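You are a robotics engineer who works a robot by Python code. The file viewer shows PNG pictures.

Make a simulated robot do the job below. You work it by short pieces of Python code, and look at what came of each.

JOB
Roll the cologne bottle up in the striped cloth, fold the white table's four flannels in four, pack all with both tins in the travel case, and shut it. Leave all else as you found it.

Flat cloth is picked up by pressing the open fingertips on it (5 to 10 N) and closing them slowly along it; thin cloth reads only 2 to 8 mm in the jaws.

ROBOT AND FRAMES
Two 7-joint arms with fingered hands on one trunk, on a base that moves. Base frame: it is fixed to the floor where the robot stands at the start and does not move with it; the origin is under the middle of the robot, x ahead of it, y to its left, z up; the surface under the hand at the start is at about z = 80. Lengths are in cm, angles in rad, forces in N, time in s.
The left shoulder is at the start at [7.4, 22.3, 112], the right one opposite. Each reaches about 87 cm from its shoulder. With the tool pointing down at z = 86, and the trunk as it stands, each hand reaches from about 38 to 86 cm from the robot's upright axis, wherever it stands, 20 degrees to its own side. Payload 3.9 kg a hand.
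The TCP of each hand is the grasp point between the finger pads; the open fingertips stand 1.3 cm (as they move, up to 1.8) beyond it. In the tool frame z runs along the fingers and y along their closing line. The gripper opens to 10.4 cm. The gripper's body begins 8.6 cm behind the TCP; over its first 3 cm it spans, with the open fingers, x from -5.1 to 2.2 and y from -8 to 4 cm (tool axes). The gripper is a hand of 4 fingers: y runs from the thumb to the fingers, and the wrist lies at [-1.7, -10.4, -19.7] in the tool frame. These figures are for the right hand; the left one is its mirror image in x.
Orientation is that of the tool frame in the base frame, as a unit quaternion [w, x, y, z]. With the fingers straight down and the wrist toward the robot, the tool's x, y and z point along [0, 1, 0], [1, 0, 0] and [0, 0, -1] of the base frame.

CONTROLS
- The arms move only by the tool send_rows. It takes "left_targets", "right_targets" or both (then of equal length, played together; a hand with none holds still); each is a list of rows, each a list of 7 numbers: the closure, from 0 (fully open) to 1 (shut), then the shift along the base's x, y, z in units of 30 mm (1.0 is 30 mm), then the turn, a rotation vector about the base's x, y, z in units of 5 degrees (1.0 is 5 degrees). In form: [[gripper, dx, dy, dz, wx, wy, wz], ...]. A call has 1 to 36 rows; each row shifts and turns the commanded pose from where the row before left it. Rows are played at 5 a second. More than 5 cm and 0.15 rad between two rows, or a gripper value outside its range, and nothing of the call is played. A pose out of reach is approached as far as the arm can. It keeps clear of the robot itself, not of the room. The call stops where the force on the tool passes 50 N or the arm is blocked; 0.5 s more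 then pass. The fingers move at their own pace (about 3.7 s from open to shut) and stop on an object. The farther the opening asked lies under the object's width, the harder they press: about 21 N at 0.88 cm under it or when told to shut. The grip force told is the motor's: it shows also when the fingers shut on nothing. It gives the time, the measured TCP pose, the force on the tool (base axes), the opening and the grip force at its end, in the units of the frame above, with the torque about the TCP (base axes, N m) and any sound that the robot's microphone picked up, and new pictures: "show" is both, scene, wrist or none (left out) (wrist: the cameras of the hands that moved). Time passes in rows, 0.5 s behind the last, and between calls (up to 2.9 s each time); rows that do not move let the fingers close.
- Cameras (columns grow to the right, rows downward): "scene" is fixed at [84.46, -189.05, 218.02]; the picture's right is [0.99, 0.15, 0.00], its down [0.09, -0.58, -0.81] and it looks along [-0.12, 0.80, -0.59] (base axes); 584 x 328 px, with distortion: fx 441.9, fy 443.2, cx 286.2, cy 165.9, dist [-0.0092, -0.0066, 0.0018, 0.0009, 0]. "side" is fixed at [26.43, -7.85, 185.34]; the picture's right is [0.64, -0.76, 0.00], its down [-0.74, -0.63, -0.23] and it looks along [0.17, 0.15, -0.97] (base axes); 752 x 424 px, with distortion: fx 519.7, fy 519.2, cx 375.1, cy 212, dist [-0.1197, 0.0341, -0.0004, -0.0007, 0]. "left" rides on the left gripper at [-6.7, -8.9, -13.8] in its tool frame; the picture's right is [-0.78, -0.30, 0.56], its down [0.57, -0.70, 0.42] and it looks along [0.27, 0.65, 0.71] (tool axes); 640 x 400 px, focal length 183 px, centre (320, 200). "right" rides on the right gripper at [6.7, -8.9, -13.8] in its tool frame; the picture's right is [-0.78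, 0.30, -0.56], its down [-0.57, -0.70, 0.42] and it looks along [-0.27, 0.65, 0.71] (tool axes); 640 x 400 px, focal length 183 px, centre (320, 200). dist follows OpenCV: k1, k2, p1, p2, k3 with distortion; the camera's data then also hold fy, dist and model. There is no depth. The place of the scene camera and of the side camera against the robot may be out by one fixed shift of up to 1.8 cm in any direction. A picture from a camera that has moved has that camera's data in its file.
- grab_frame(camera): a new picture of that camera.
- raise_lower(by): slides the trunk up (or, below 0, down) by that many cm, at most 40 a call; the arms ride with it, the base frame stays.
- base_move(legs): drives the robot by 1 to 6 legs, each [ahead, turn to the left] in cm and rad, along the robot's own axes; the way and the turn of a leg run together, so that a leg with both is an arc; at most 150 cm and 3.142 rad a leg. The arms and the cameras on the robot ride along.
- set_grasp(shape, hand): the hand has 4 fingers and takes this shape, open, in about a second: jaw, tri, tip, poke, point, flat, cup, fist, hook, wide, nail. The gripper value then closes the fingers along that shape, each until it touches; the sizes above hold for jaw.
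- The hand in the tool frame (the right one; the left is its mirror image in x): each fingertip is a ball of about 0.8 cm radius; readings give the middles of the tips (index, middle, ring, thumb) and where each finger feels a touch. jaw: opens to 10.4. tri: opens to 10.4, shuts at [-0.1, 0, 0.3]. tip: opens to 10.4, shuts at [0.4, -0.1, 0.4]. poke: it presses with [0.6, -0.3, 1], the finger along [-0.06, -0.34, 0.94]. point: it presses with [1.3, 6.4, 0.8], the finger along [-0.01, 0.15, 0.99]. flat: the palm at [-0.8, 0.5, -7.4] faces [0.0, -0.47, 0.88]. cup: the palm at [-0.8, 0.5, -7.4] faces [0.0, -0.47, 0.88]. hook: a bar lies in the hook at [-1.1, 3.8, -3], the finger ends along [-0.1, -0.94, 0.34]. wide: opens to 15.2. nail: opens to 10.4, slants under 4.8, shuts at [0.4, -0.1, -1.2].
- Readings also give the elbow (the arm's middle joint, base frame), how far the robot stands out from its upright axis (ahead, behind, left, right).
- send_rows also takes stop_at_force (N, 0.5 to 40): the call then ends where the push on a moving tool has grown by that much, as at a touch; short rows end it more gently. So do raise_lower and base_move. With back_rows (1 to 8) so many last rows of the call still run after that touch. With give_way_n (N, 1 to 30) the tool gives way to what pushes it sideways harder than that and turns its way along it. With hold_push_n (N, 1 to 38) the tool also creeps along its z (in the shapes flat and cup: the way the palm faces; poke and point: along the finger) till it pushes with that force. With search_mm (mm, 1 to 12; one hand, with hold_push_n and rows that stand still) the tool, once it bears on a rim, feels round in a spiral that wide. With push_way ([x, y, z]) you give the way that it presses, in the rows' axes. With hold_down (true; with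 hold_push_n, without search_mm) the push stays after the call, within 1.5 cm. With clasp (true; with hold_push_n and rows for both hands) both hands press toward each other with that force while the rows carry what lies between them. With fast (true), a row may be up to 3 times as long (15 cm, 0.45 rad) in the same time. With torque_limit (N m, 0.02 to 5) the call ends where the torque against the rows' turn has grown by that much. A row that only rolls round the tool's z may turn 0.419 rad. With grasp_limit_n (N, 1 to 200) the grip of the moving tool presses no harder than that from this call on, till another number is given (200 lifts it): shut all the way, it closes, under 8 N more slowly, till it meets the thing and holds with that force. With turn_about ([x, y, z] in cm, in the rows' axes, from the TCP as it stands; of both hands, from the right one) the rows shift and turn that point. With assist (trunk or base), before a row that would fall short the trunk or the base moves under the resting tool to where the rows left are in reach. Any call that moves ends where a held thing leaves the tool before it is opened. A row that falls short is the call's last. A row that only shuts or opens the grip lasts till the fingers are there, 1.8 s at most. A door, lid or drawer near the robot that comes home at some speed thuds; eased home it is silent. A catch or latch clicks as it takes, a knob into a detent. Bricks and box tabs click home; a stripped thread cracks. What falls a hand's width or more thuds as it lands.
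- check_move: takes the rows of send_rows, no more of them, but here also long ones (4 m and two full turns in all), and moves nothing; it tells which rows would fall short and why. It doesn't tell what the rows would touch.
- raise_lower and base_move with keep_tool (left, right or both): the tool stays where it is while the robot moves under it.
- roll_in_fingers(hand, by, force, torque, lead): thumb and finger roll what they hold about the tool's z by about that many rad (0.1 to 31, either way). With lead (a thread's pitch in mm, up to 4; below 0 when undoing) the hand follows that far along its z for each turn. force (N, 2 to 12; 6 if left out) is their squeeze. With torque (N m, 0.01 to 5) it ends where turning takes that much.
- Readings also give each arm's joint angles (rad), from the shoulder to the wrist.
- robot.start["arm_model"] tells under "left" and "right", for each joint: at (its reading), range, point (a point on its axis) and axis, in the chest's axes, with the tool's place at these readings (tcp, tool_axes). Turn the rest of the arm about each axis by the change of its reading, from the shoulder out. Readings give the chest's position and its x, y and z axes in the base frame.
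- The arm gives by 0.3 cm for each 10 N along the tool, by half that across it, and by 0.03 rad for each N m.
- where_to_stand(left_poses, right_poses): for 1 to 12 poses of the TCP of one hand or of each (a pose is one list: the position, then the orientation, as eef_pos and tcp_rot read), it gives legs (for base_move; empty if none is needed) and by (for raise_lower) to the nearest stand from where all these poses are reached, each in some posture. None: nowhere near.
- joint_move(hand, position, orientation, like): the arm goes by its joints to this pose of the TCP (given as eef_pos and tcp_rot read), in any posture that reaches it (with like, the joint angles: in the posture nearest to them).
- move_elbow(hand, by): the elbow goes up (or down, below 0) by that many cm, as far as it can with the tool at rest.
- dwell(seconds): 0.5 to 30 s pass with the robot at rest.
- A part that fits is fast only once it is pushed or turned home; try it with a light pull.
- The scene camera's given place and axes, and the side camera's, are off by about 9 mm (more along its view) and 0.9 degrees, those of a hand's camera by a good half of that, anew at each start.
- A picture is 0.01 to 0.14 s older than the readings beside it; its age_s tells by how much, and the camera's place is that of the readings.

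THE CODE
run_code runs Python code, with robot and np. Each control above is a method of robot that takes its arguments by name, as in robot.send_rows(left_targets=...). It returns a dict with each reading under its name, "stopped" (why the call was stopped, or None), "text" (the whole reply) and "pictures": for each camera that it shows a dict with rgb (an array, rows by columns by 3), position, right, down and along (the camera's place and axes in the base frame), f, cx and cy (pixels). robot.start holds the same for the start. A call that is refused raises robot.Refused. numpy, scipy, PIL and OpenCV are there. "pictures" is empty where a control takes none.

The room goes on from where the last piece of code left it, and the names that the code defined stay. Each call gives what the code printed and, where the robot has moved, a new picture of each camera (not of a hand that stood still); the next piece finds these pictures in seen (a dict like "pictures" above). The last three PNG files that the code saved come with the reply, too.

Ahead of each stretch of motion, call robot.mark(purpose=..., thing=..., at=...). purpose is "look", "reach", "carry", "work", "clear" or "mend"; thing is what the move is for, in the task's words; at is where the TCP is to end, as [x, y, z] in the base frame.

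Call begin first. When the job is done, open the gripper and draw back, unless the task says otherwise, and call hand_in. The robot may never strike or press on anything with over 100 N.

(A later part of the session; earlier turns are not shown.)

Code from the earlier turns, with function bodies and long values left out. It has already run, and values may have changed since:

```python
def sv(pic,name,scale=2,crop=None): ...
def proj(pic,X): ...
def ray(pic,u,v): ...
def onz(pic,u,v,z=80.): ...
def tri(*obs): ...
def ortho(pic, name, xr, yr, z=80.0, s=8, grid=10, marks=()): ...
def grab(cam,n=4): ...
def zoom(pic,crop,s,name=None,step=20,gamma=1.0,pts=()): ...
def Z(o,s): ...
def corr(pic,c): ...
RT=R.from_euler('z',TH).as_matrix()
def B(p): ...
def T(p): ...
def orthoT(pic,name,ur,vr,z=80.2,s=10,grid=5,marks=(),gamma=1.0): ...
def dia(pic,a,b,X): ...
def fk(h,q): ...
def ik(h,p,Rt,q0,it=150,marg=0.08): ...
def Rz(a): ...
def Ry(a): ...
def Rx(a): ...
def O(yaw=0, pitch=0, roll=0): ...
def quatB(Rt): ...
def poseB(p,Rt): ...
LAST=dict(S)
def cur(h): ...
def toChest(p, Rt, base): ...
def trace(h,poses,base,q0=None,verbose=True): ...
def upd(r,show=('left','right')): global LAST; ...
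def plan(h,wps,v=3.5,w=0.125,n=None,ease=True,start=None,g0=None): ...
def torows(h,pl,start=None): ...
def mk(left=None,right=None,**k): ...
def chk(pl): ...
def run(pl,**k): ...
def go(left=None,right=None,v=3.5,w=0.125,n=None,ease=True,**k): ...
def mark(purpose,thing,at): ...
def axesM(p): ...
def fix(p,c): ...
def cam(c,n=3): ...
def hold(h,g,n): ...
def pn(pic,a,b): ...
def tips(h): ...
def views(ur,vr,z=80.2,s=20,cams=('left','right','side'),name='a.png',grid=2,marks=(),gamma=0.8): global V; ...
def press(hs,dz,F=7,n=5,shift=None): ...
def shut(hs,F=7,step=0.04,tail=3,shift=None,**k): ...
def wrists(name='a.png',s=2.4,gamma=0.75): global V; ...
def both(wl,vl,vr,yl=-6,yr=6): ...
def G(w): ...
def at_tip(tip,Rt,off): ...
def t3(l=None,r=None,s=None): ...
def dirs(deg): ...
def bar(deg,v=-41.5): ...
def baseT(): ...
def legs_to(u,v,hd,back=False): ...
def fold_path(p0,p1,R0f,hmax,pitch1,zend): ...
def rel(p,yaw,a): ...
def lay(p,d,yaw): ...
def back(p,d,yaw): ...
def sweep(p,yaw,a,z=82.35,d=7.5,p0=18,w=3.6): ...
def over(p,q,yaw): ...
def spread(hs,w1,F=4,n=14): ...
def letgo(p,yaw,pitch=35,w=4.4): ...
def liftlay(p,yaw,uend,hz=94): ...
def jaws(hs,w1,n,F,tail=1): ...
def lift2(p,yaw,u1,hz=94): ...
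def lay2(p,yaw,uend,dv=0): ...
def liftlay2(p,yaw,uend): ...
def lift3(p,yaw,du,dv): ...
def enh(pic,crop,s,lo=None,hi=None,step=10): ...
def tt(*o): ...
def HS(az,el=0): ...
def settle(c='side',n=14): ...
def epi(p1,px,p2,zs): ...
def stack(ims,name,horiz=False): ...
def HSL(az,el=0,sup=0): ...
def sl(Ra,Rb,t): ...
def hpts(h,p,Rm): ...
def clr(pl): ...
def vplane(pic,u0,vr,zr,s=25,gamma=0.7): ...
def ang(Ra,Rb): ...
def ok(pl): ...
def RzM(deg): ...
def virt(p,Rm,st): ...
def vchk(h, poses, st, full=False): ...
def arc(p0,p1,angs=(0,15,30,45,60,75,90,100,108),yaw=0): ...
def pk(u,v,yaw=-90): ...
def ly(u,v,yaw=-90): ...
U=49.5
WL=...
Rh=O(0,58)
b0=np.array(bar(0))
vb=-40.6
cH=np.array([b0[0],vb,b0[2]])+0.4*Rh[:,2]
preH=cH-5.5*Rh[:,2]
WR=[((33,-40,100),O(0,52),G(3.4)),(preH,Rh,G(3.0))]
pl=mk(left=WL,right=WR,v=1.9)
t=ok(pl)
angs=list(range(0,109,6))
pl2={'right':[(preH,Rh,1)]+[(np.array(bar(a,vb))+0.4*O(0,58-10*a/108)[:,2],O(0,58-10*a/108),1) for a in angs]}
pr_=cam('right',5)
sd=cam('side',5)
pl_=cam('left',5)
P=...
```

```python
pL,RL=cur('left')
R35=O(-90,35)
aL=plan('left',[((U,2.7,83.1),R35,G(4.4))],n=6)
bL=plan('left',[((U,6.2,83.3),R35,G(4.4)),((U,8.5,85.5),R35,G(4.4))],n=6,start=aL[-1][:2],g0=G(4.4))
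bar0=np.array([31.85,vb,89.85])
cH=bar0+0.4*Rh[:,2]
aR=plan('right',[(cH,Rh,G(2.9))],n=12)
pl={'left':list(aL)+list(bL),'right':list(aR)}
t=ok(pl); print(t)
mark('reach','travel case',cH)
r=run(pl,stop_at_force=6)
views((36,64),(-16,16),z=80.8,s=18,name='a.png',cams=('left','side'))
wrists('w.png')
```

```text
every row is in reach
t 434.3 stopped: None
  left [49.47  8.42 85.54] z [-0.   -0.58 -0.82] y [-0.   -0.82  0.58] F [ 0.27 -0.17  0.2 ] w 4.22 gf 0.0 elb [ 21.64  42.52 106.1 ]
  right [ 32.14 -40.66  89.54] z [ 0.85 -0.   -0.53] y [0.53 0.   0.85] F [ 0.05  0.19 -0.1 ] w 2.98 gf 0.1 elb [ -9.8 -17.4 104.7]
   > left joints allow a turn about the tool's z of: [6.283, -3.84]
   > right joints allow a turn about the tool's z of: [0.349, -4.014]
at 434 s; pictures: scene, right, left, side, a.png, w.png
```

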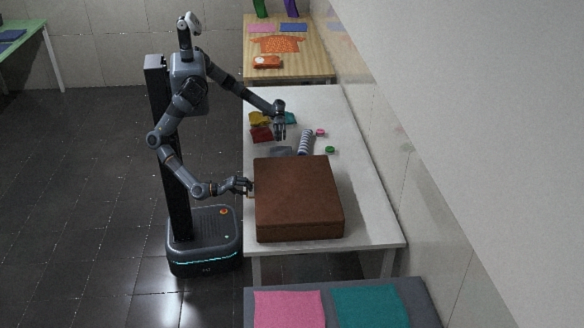

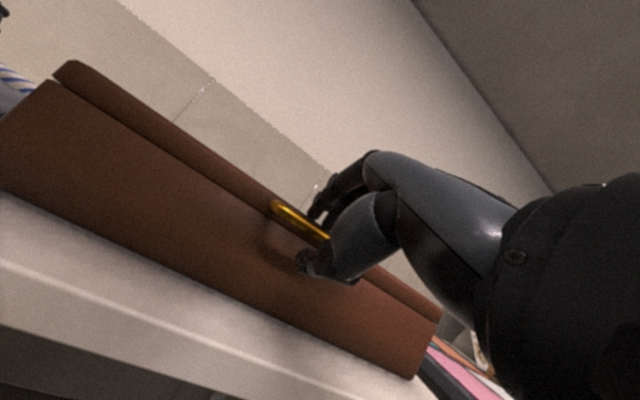

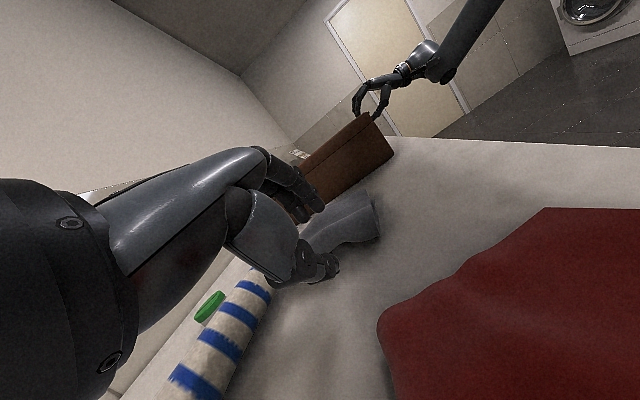

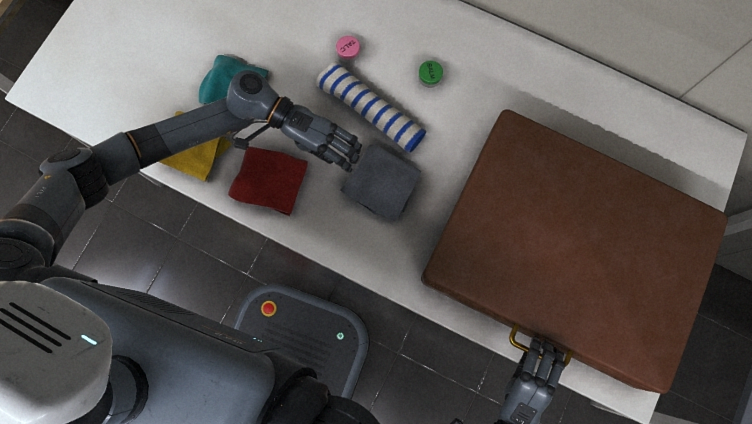

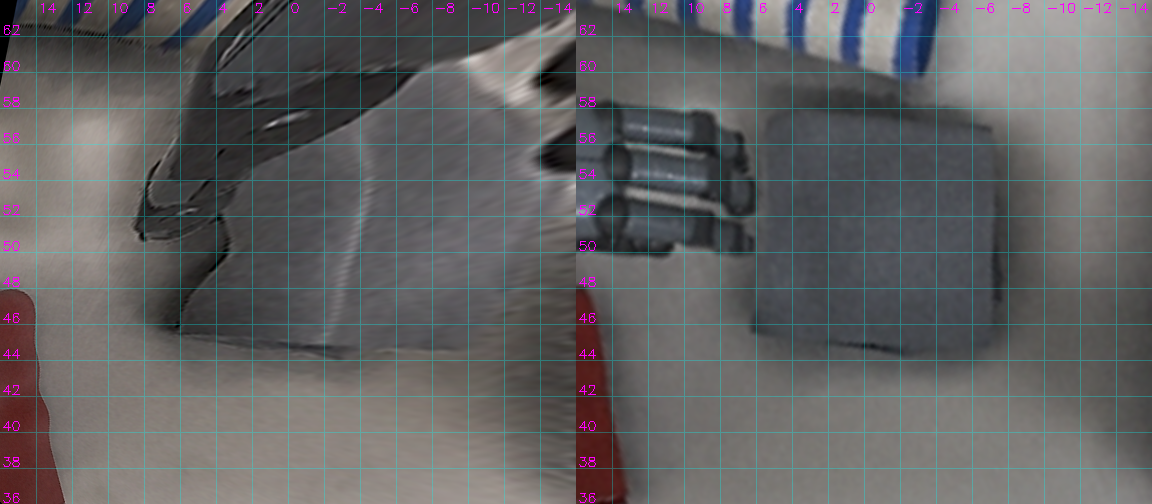

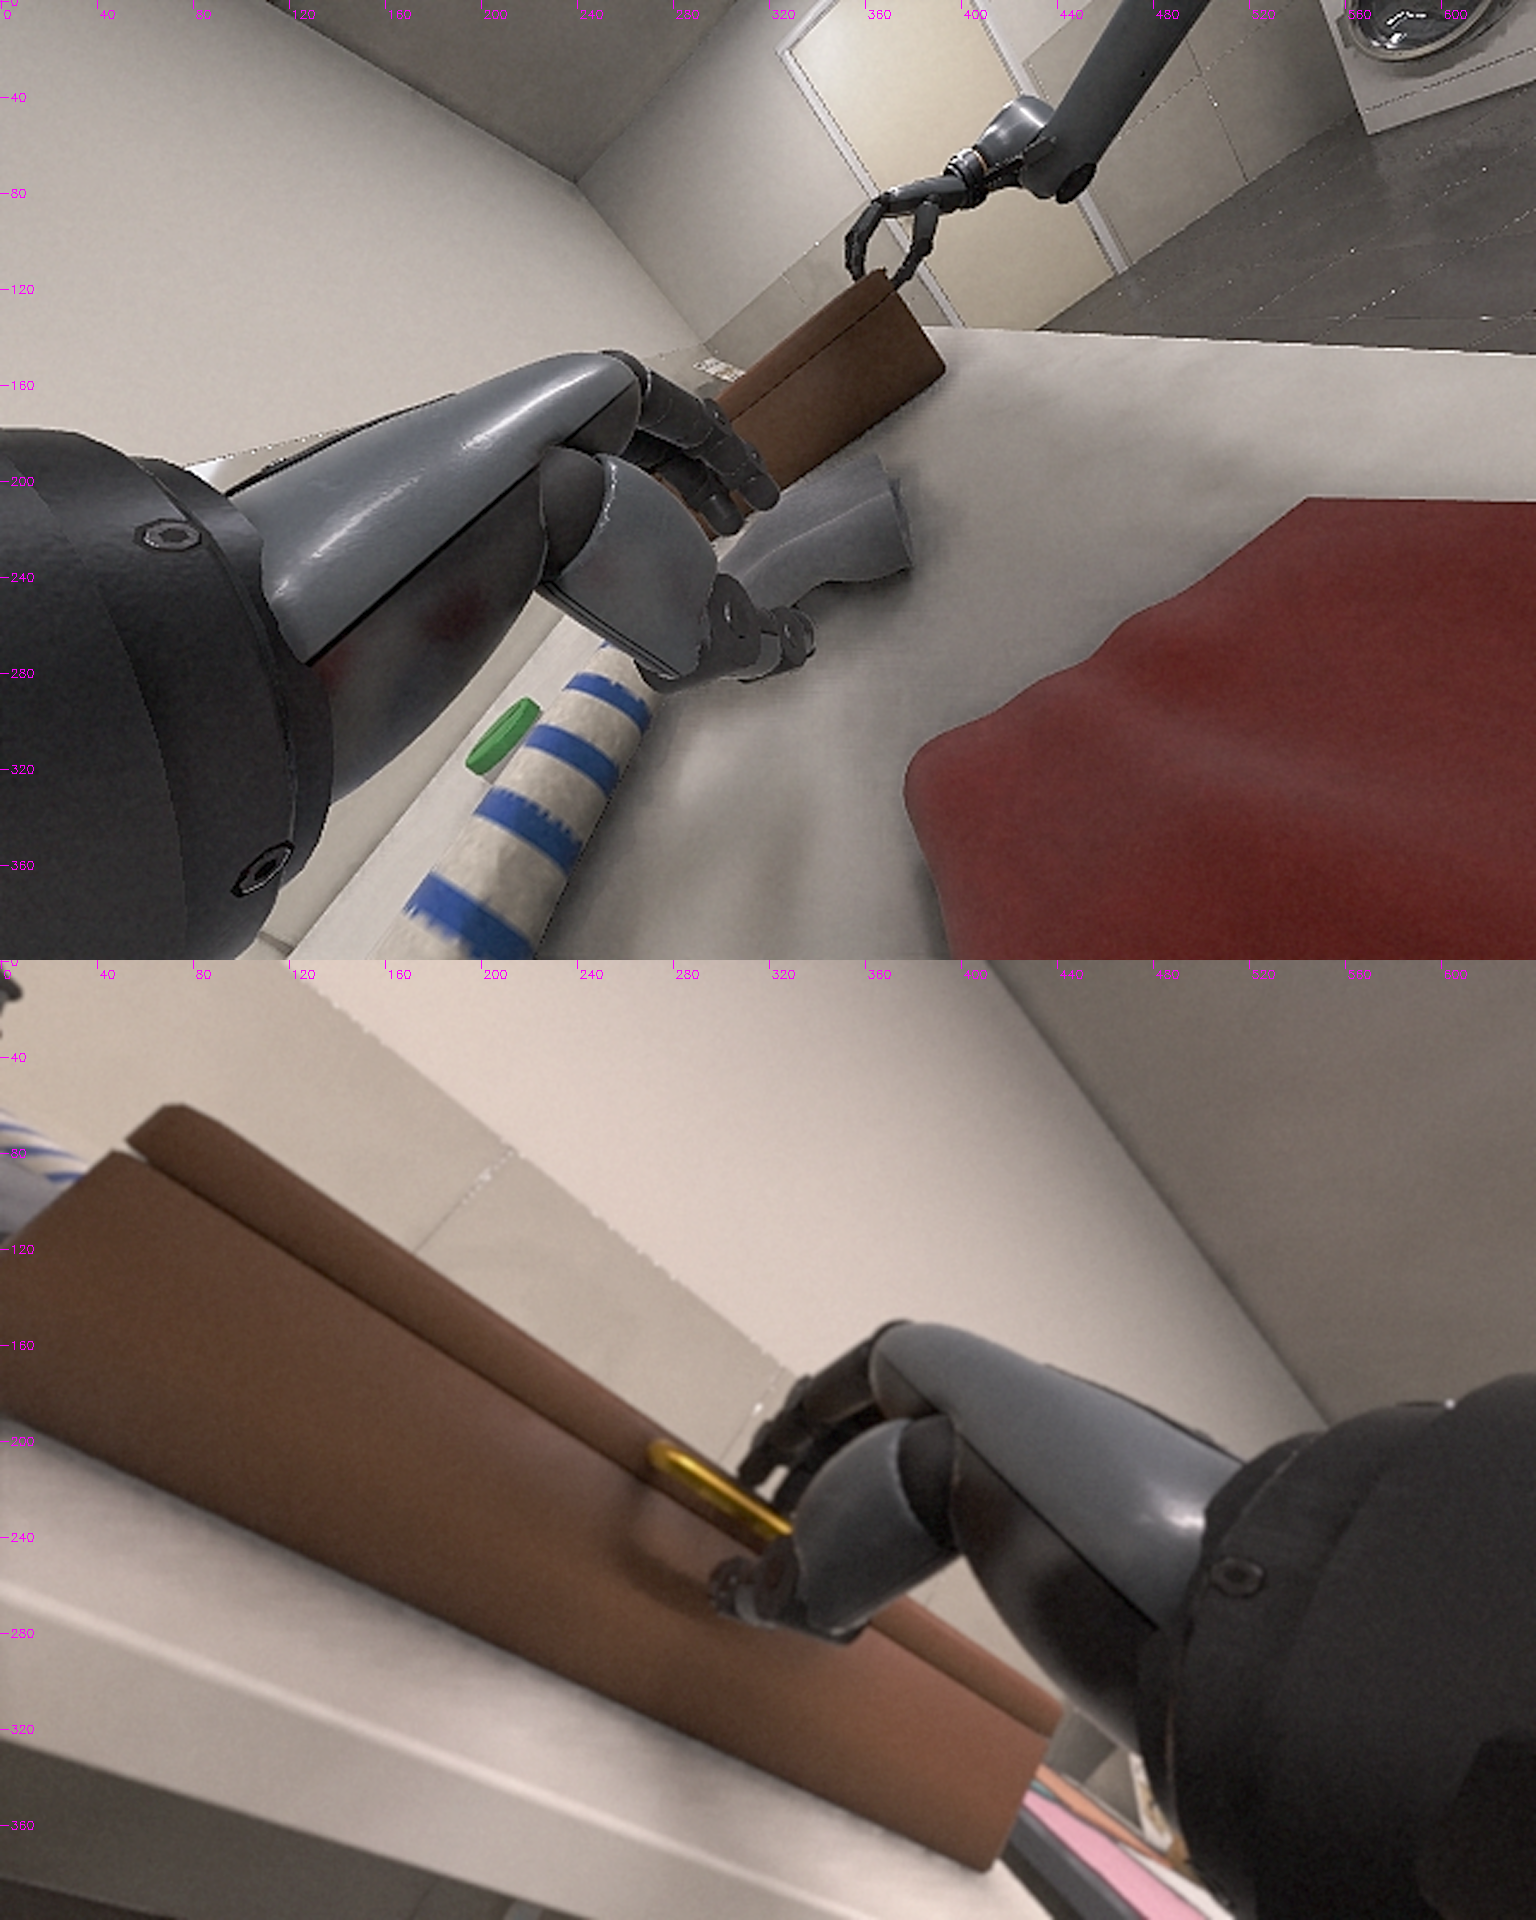

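```python
mark('reach','travel case',cH)
pl=mk(right=[(cH,Rh,1.0)],n=4)
pl['right']=list(pl['right'])+[pl['right'][-1]]*3
r=run(pl,grasp_limit_n=14)
print(LAST['right_fingertips'], [ (k,v) for k,v in LAST.items() if 'touch' in k and 'right' in k])
pr_=cam('right'); zoom(pr_,(240,160,400,290),7,name='a.png',gamma=0.7)
```

```text
t 437.7 stopped: None
  right [ 32.27 -40.56  89.6 ] z [ 0.85  0.01 -0.53] y [0.53 0.   0.85] F [ 1.87  1.82 -0.1 ] w 0.61 gf 14.1 elb [ -9.76 -17.63 104.68]
   > left_mean force: [-0.2, 0.19, -0.07]
   > right_mean force: [1.43, 0.95, -0.1]
   > right_touch: [[0.84, 0.42, -0.31], [-1.06, 0.35, -0.14], [-3.0, 0.54, -0.32], [0.0, -0.4, -0.37]]
   > right joints allow a turn about the tool's z of: [0.349, -4.014]
[[0.78, 0.77, 0.27], [-1.18, 0.78, 0.28], [-2.91, 0.97, 0.02], [-0.03, -0.83, 0.13]] [('right_touch', [[0.84, 0.42, -0.31], [-1.06, 0.35, -0.14], [-3.0, 0.54, -0.32], [0.0, -0.4, -0.37]])]
at 438 s; pictures: scene, right, side, a.png
```

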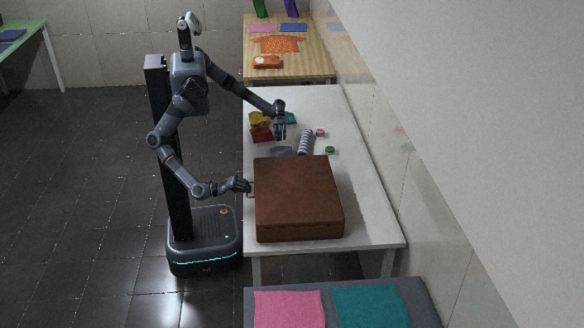

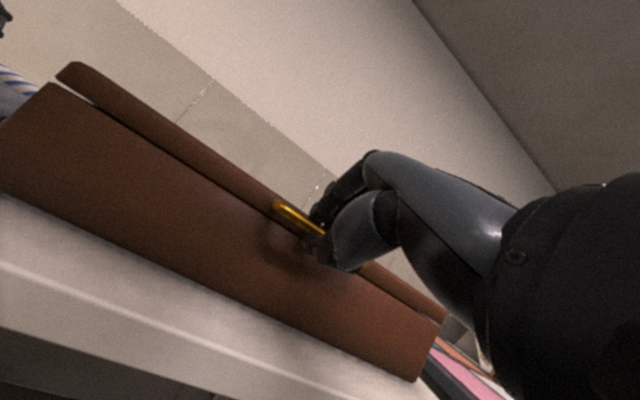

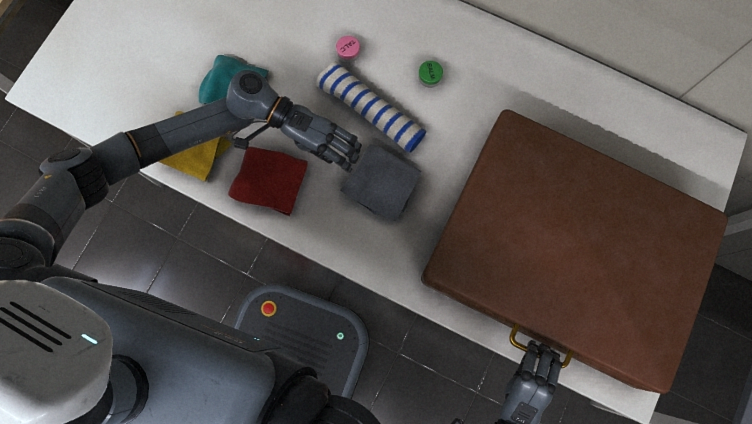

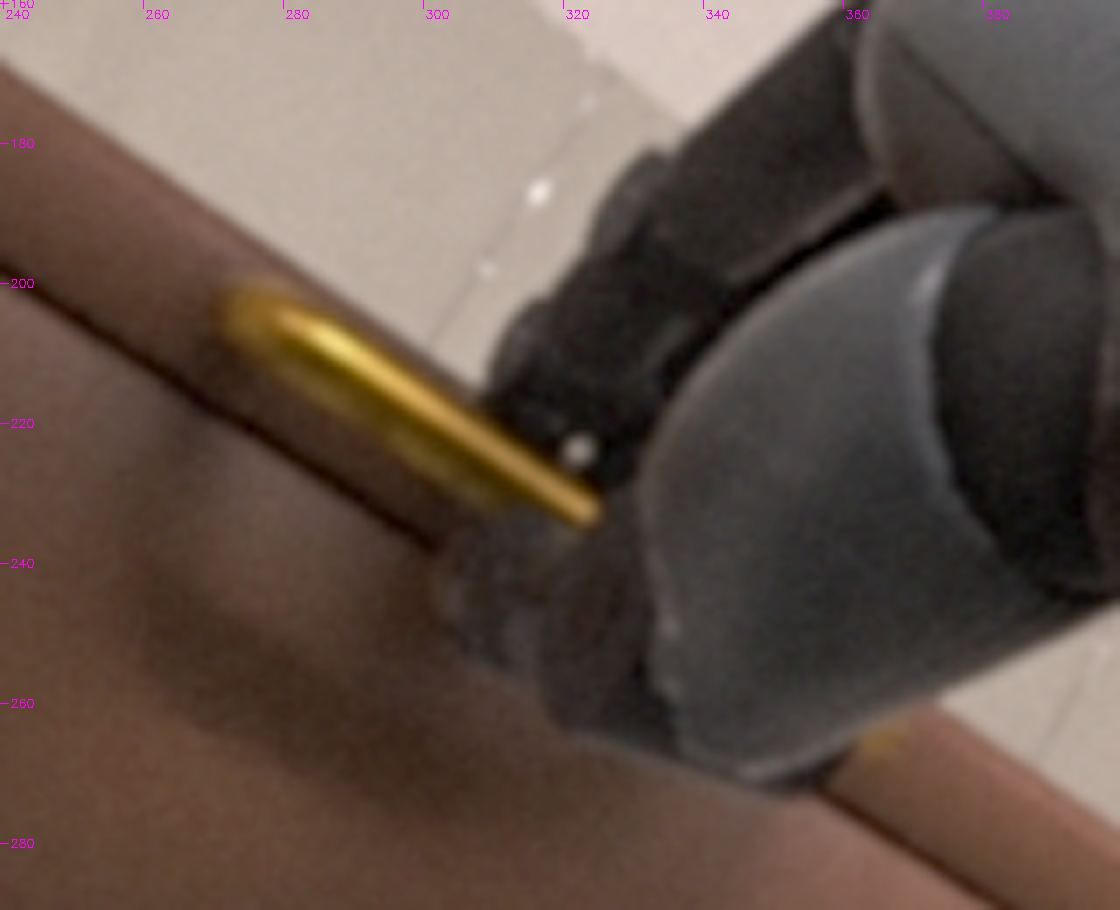

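```python
HG=np.array([73.4,88.1]); 
pR,RR=cur('right'); bar0=pR-0.45*RR[:,2]; vb=pR[1]
def barp(deg,HG_=None):
    H=HG if HG_ is None else HG_
    a=np.radians(deg); d=np.array([bar0[0]-H[0],bar0[2]-H[1]])
    return np.array([H[0]+d[0]*np.cos(a)+d[1]*np.sin(a),vb,H[1]-d[0]*np.sin(a)+d[1]*np.cos(a)])
def lidpose(deg):
    Rm=O(0,58-12*deg/108); return barp(deg)+0.45*Rm[:,2],Rm
def lidplan(angs,g=1.0): return {'right':[(*lidpose(a),g) for a in angs]}
pl=lidplan([0.7,1.8]+list(np.linspace(3.5,30,12)))
print(ok(pl))
mark('work','travel case',lidpose(30)[0])
r=run(pl,stop_at_force=15)
print(LAST.get('right_touch'))
sd=cam('side',3); sc=cam('scene',5)
stack([zoom(sc,(235,120,365,250),8,gamma=0.7)],'a.png')
```

```text
every row is in reach
t 446.9 stopped: None
  right [ 38.83 -40.64 110.03] z [ 0.82 -0.   -0.58] y [ 0.58 -0.    0.82] F [ 3.61 -1.68 -4.8 ] w 0.54 gf 14.0 elb [-13.44 -25.4  111.1 ]
   > right_touch: [[0.73, 0.37, -0.44], [-1.08, 0.35, -0.27], [-3.03, 0.47, -0.4], [0.11, -0.33, -0.49]]
   > right joints allow a turn about the tool's z of: [0.873, -4.189]
[[0.73, 0.37, -0.44], [-1.08, 0.35, -0.27], [-3.03, 0.47, -0.4], [0.11, -0.33, -0.49]]
at 447 s; pictures: scene, right, side, a.png
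```

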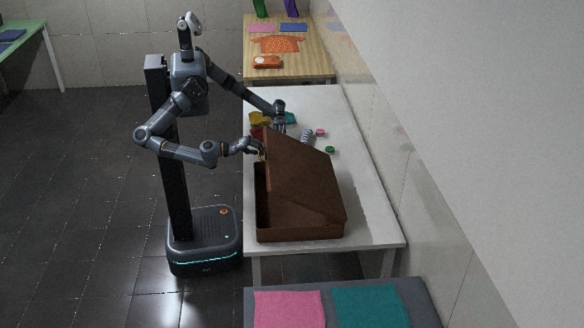

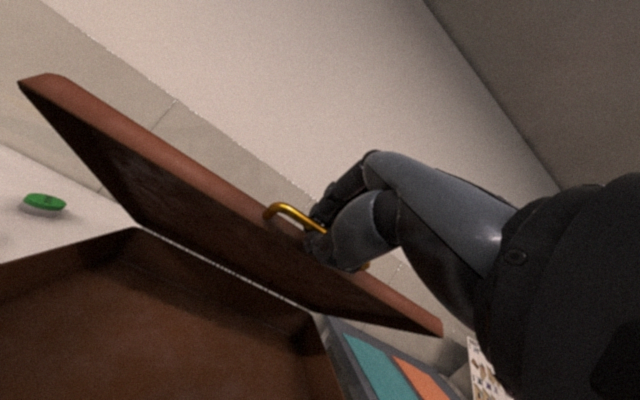

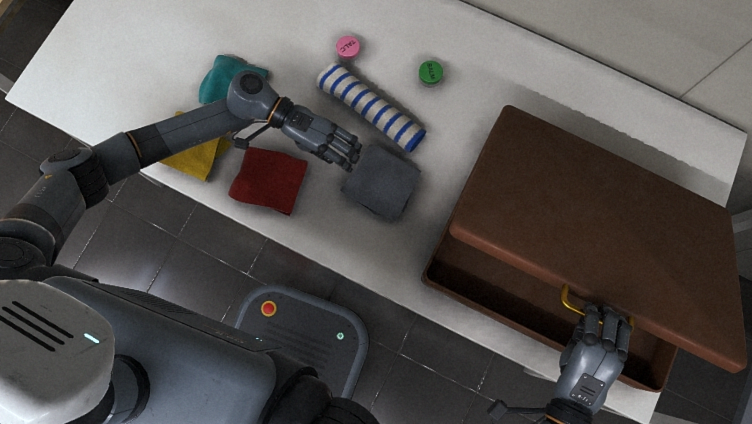

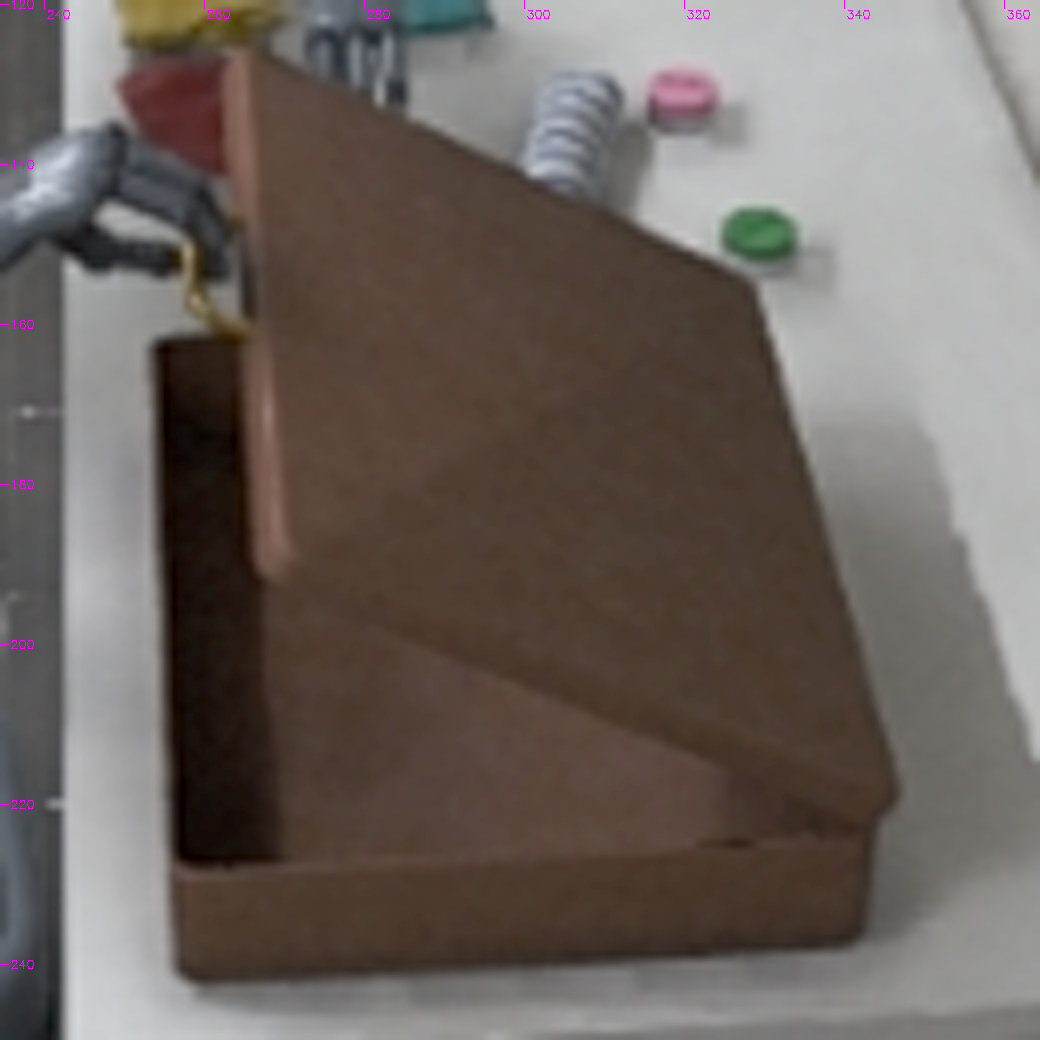

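```python
def lidpose(deg,dr=0):
    Rm=O(0,58-12*deg/108); b=barp(deg); e=np.array([b[0]-HG[0],0,b[2]-HG[1]]); e/=np.linalg.norm(e)
    return b+dr*e+0.45*Rm[:,2],Rm
def lidrun(a0,a1,dr0,dr1,n,**k):
    ts=np.arange(1,n+1)/n; s=ts*ts*(3-2*ts)*0.6+ts*0.4
    pl={'right':[(*lidpose(a0+(a1-a0)*x,dr0+(dr1-dr0)*x),1.0) for x in s]}
    t=ok(pl); print(t)
    if 'every row' not in t: return None
    mark('work','travel case',pl['right'][-1][0])
    r=run(pl,**k); lidF(); return r
def lidF():
    p,Rm=cur('right'); b=p-0.45*Rm[:,2]; e=np.array([b[0]-HG[0],0,b[2]-HG[1]]); rr=np.linalg.norm(e); e/=rr
    F=RT.T@np.array(LAST['right_force'])
    a=np.degrees(np.arctan2(e[2],-e[0])-np.arctan2(bar0[2]-HG[1],HG[0]-bar0[0]))
    print('ang %.1f dr %.2f Frad %.1f Ftan %.1f Fv %.1f'%(a,rr-np.hypot(bar0[0]-HG[0],bar0[2]-HG[1]),F@e,F@np.array([e[2],0,-e[0]]),F[1]),LAST.get('right_touch'))
print([k for k in LAST if 'force' in k])
lidF()
r=lidrun(30,62,-0.15,-0.45,13)
```

```text
['left_contact_force', 'left_grasp_force', 'right_contact_force', 'right_grasp_force', 'left_mean force', 'right_mean force']
Traceback (most recent call last):
  File "code156", line 17, in <module>
    lidF()
    ~~~~^^
  File "code156", line 13, in lidF
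    F=RT.T@np.array(LAST['right_force'])
                    ~~~~^^^^^^^^^^^^^^^
KeyError: 'right_force'
at 447 s; pictures: none, as the robot has not moved
```

```python
def lidF():
    p,Rm=cur('right'); b=p-0.45*Rm[:,2]; e=np.array([b[0]-HG[0],0,b[2]-HG[1]]); rr=np.linalg.norm(e); e/=rr
    F=RT.T@np.array(LAST['right_contact_force'])
    a=np.degrees(np.arctan2(e[2],-e[0])-np.arctan2(bar0[2]-HG[1],HG[0]-bar0[0]))
    print('ang %.1f dr %.2f Frad %.1f Ftan %.1f Fv %.1f'%(a,rr-np.hypot(bar0[0]-HG[0],bar0[2]-HG[1]),F@e,F@np.array([e[2],0,-e[0]]),F[1]),LAST.get('right_touch'))
lidF()
r=lidrun(30,62,-0.15,-0.45,13)
```

```text
ang 30.0 dr -0.16 Frad -5.6 Ftan -2.1 Fv -1.7 [[0.73, 0.37, -0.44], [-1.08, 0.35, -0.27], [-3.03, 0.47, -0.4], [0.11, -0.33, -0.49]]
every row is in reach
t 450.0 stopped: None
  right [ 55.91 -40.59 124.93] z [ 0.78  0.   -0.62] y [0.62 0.   0.78] F [ 0.37 -2.35 -3.4 ] w 0.26 gf 13.9 elb [ -0.4  -42.67 124.59]
   > right_touch: [[0.56, 0.33, -0.27], -, [-2.95, 0.43, -0.65], [0.06, -0.24, -0.5]]
   > right joints allow a turn about the tool's z of: [2.269, -5.934]
ang 61.9 dr -0.37 Frad -3.2 Ftan -1.1 Fv -2.3 [[0.56, 0.33, -0.27], None, [-2.95, 0.43, -0.65], [0.06, -0.24, -0.5]]
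at 450 s; pictures: scene, right, side
```

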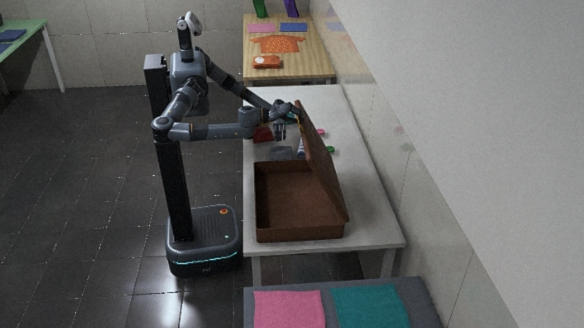

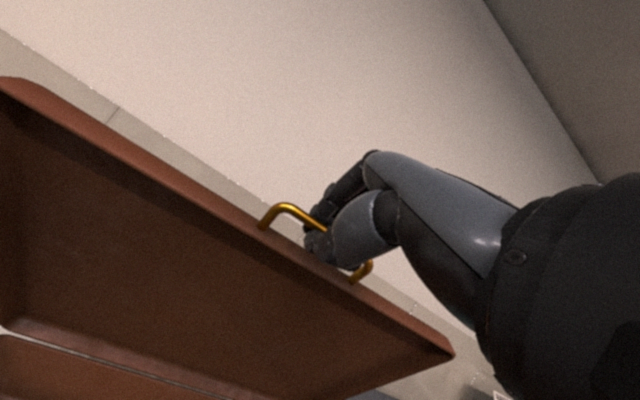

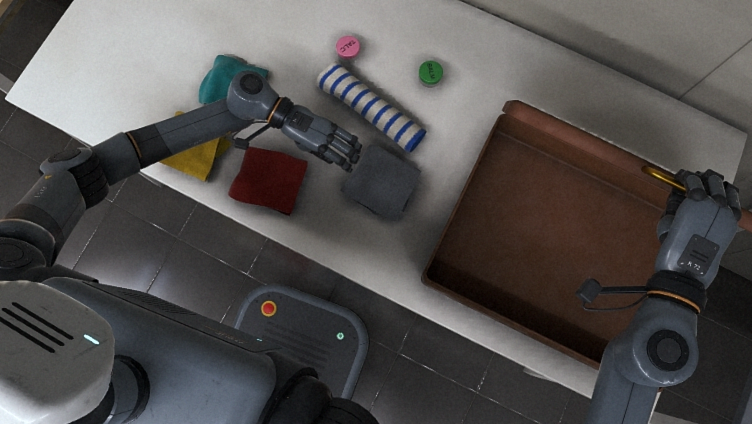

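```python
r=lidrun(62,92,-0.5,-0.8,12)
print(LAST['right_fingertips'])
pr_=cam('right'); zoom(pr_,(240,160,400,290),7,name='a.png',gamma=0.7)
```

```text
every row is in reach
t 452.9 stopped: None
  right [ 76.8  -40.58 128.48] z [ 0.74  0.   -0.68] y [ 0.68 -0.01  0.74] F [-0.25  0.26 -0.8 ] w 0.0 gf 14.0 elb [ 20.56 -42.23 131.09]
   > right_touch: [[0.87, 0.6, -1.56], -, -, [0.02, -0.38, -1.67]]
   > right joints allow a turn about the tool's z of: [2.793, -1.396]
ang 91.9 dr -0.75 Frad -0.8 Ftan -0.2 Fv 0.3 [[0.87, 0.6, -1.56], None, None, [0.02, -0.38, -1.67]]
[[0.72, 0.52, 0.34], [-1.16, 0.39, 0.26], [-3.01, 0.5, -0.15], [-0.11, -0.38, 0.32]]
at 453 s; pictures: scene, right, side, a.png
```

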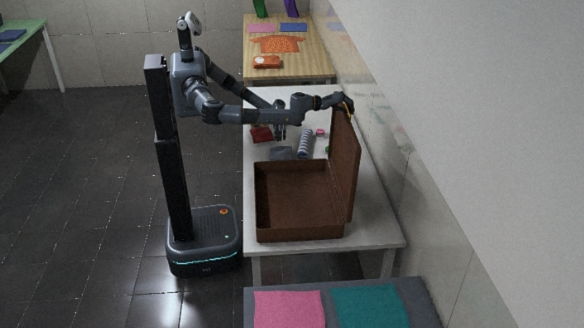

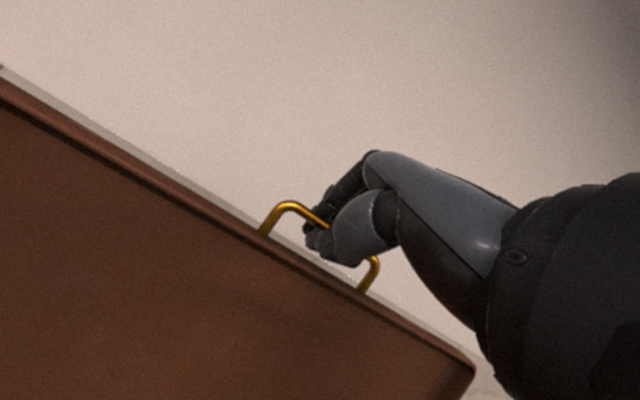

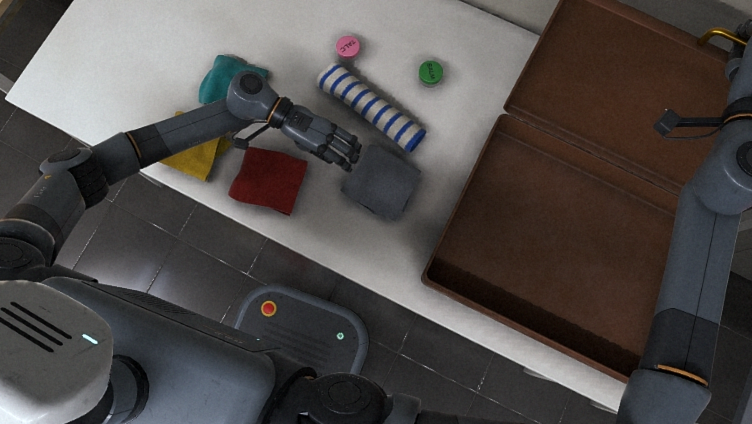

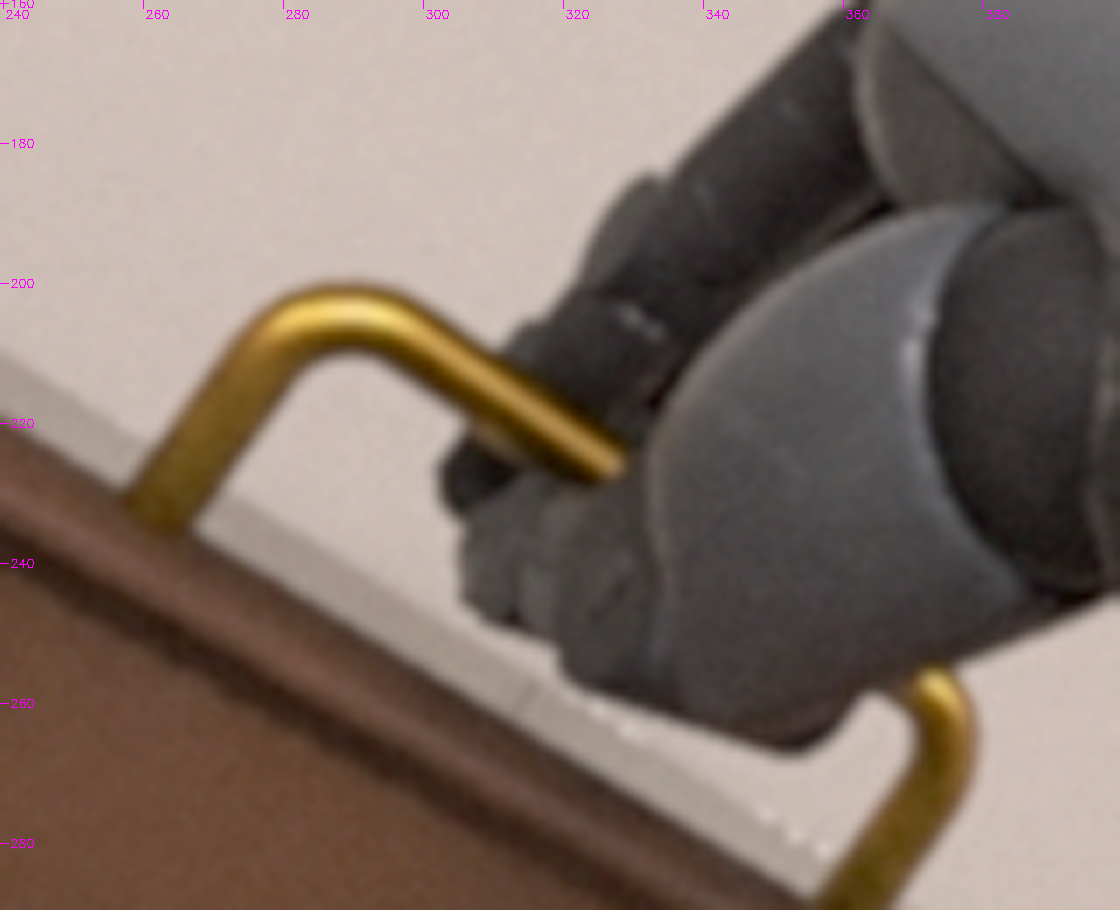

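```python
pl={'right':[(*lidpose(a,-0.7),1.0) for a in np.linspace(93,112,20)]}
t=ok(pl); print(t)
mark('work','travel case',pl['right'][-1][0])
r=run(pl,stop_at_force=2.5); lidF()
```

```text
every row is in reach
t 456.3 stopped: stopped in row 10 (right hand): the force on the tool changed by as much as was asked; the commanded pose now lies on the row's line, as far along as the tool got
  right [ 83.09 -40.53 127.55] z [ 0.73 -0.   -0.68] y [0.68 0.   0.73] F [-0.77 -0.23 -2.2 ] w 0.0 gf 14.2 elb [ 27.   -39.42 130.27]
   > right_touch: [-, -, -, [-0.07, -0.52, -1.86]]
   > right joints allow a turn about the tool's z of: [2.094, -0.698]
   > stopped in row 10 (right hand): the force on the tool changed by as much as was asked; the commanded pose now lies on the row's line, as far along as the tool got
ang 100.8 dr -0.70 Frad -2.3 Ftan -0.2 Fv -0.2 [None, None, None, [-0.07, -0.52, -1.86]]
at 456 s; pictures: scene, right, side
```

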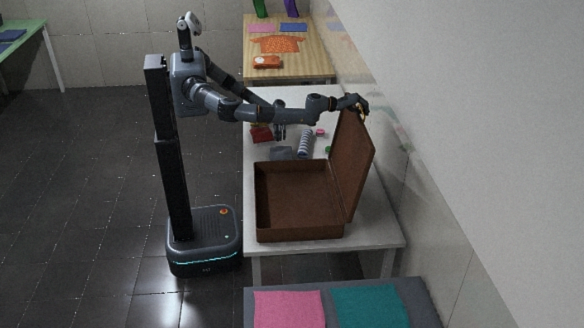

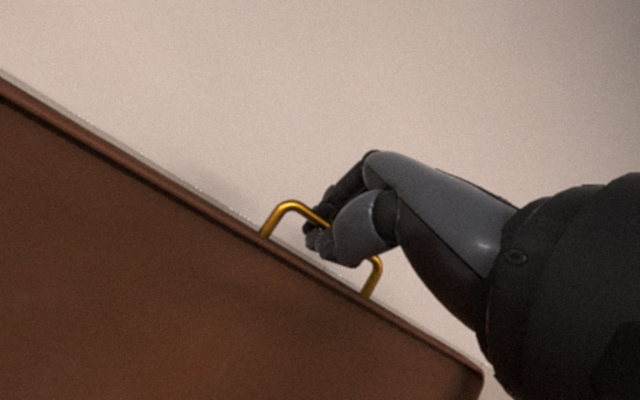

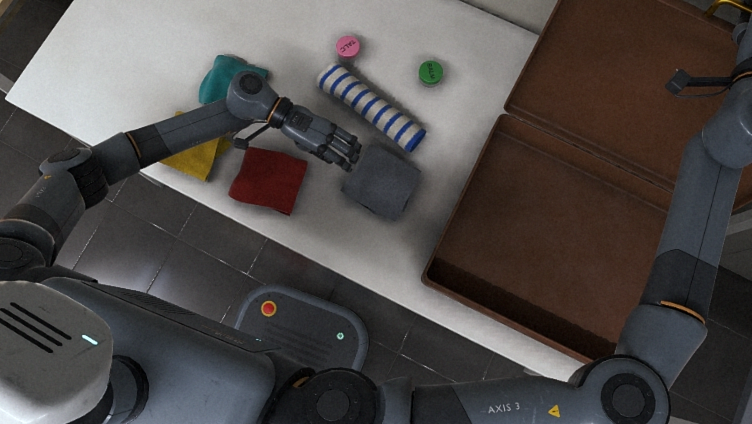

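```python
pl={'right':[(*lidpose(a,-1.05-0.02*(a-101)),1.0) for a in np.linspace(101.5,114,13)]}
t=ok(pl); print(t)
mark('work','travel case',pl['right'][-1][0])
r=run(pl,stop_at_force=4); lidF()
```

```text
every row is in reach
t 460.1 stopped: stopped in row 7 (right hand): the force on the tool changed by as much as was asked; the commanded pose now lies on the row's line, as far along as the tool got
  right [ 86.5  -40.54 126.1 ] z [ 0.73 -0.   -0.69] y [0.69 0.   0.73] F [-1.57 -0.55 -1.9 ] w 0.0 gf 3.2 elb [ 31.41 -36.05 123.82]
   > right_touch: [-, -, -, [0.2, -1.7, -5.52]]
   > right joints allow a turn about the tool's z of: [1.745, 0.0]
   > stopped in row 7 (right hand): the force on the tool changed by as much as was asked; the commanded pose now lies on the row's line, as far along as the tool got
ang 106.0 dr -1.17 Frad -2.3 Ftan -0.9 Fv -0.6 [None, None, None, [0.2, -1.7, -5.52]]
at 460 s; pictures: scene, right, side
```

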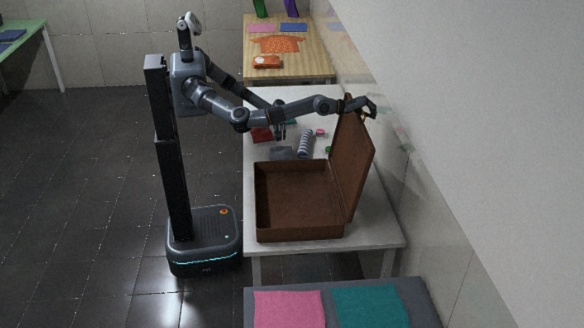

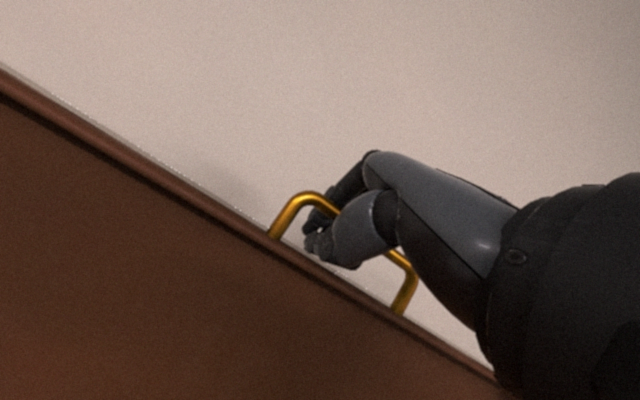

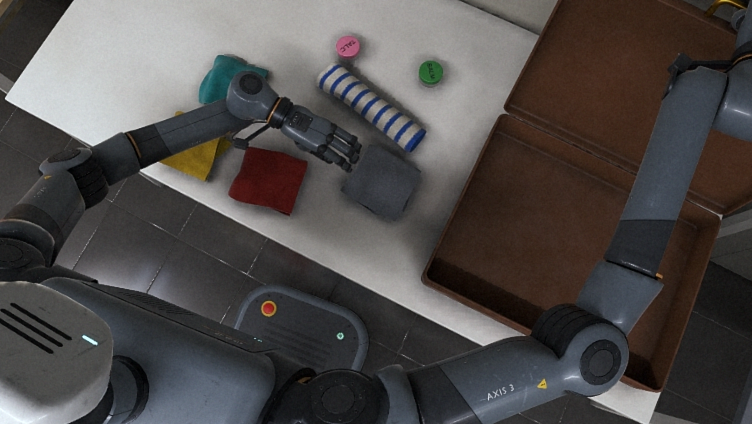

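```python
pR,RR=cur('right'); Rl=O(0,46.5)
barO=pR+RR@np.array([0,-1.25,-5.35]); print(barO)
def atbar(y,z): return barO-Rl@np.array([0,y,z])
seq=[(atbar(-0.75,-4.6),1.0),(atbar(-0.3,-3.7),1.0),(atbar(-0.1,-3.0),1.0),(atbar(-0.1,-2.6),G(1.5)),(atbar(-0.1,-2.3),G(2.0)),(atbar(-0.1,-2.0),G(2.3)),(atbar(-0.1,-1.7),G(2.3)),(atbar(-0.1,-1.3),G(2.3)),(atbar(-0.1,-0.5),G(2.3)),(atbar(-0.1,0.7),G(2.3)),(atbar(-0.1,2.2),G(2.3)),(atbar(-0.1,3.6),G(2.3)),(atbar(-0.3,4.6),G(2.3))]
pl={'right':[(p_,Rl,g_) for p_,g_ in seq]}
t=ok(pl); print(t)
mark('clear','travel case',seq[-1][0])
r=run(pl,grasp_limit_n=200)
wrists('w.png')
```

```text
[ 81.76 -40.54 128.87]
every row is in reach
t 463.2 stopped: None
  right [ 78.64 -40.45 132.32] z [ 0.72 -0.   -0.69] y [0.69 0.   0.72] F [ 0.   0.  -0.2] w 2.3 gf 0.0 elb [ 24.37 -40.95 125.89]
   > right joints allow a turn about the tool's z of: [2.269, 0.0]
at 463 s; pictures: scene, right, side, w.png
```

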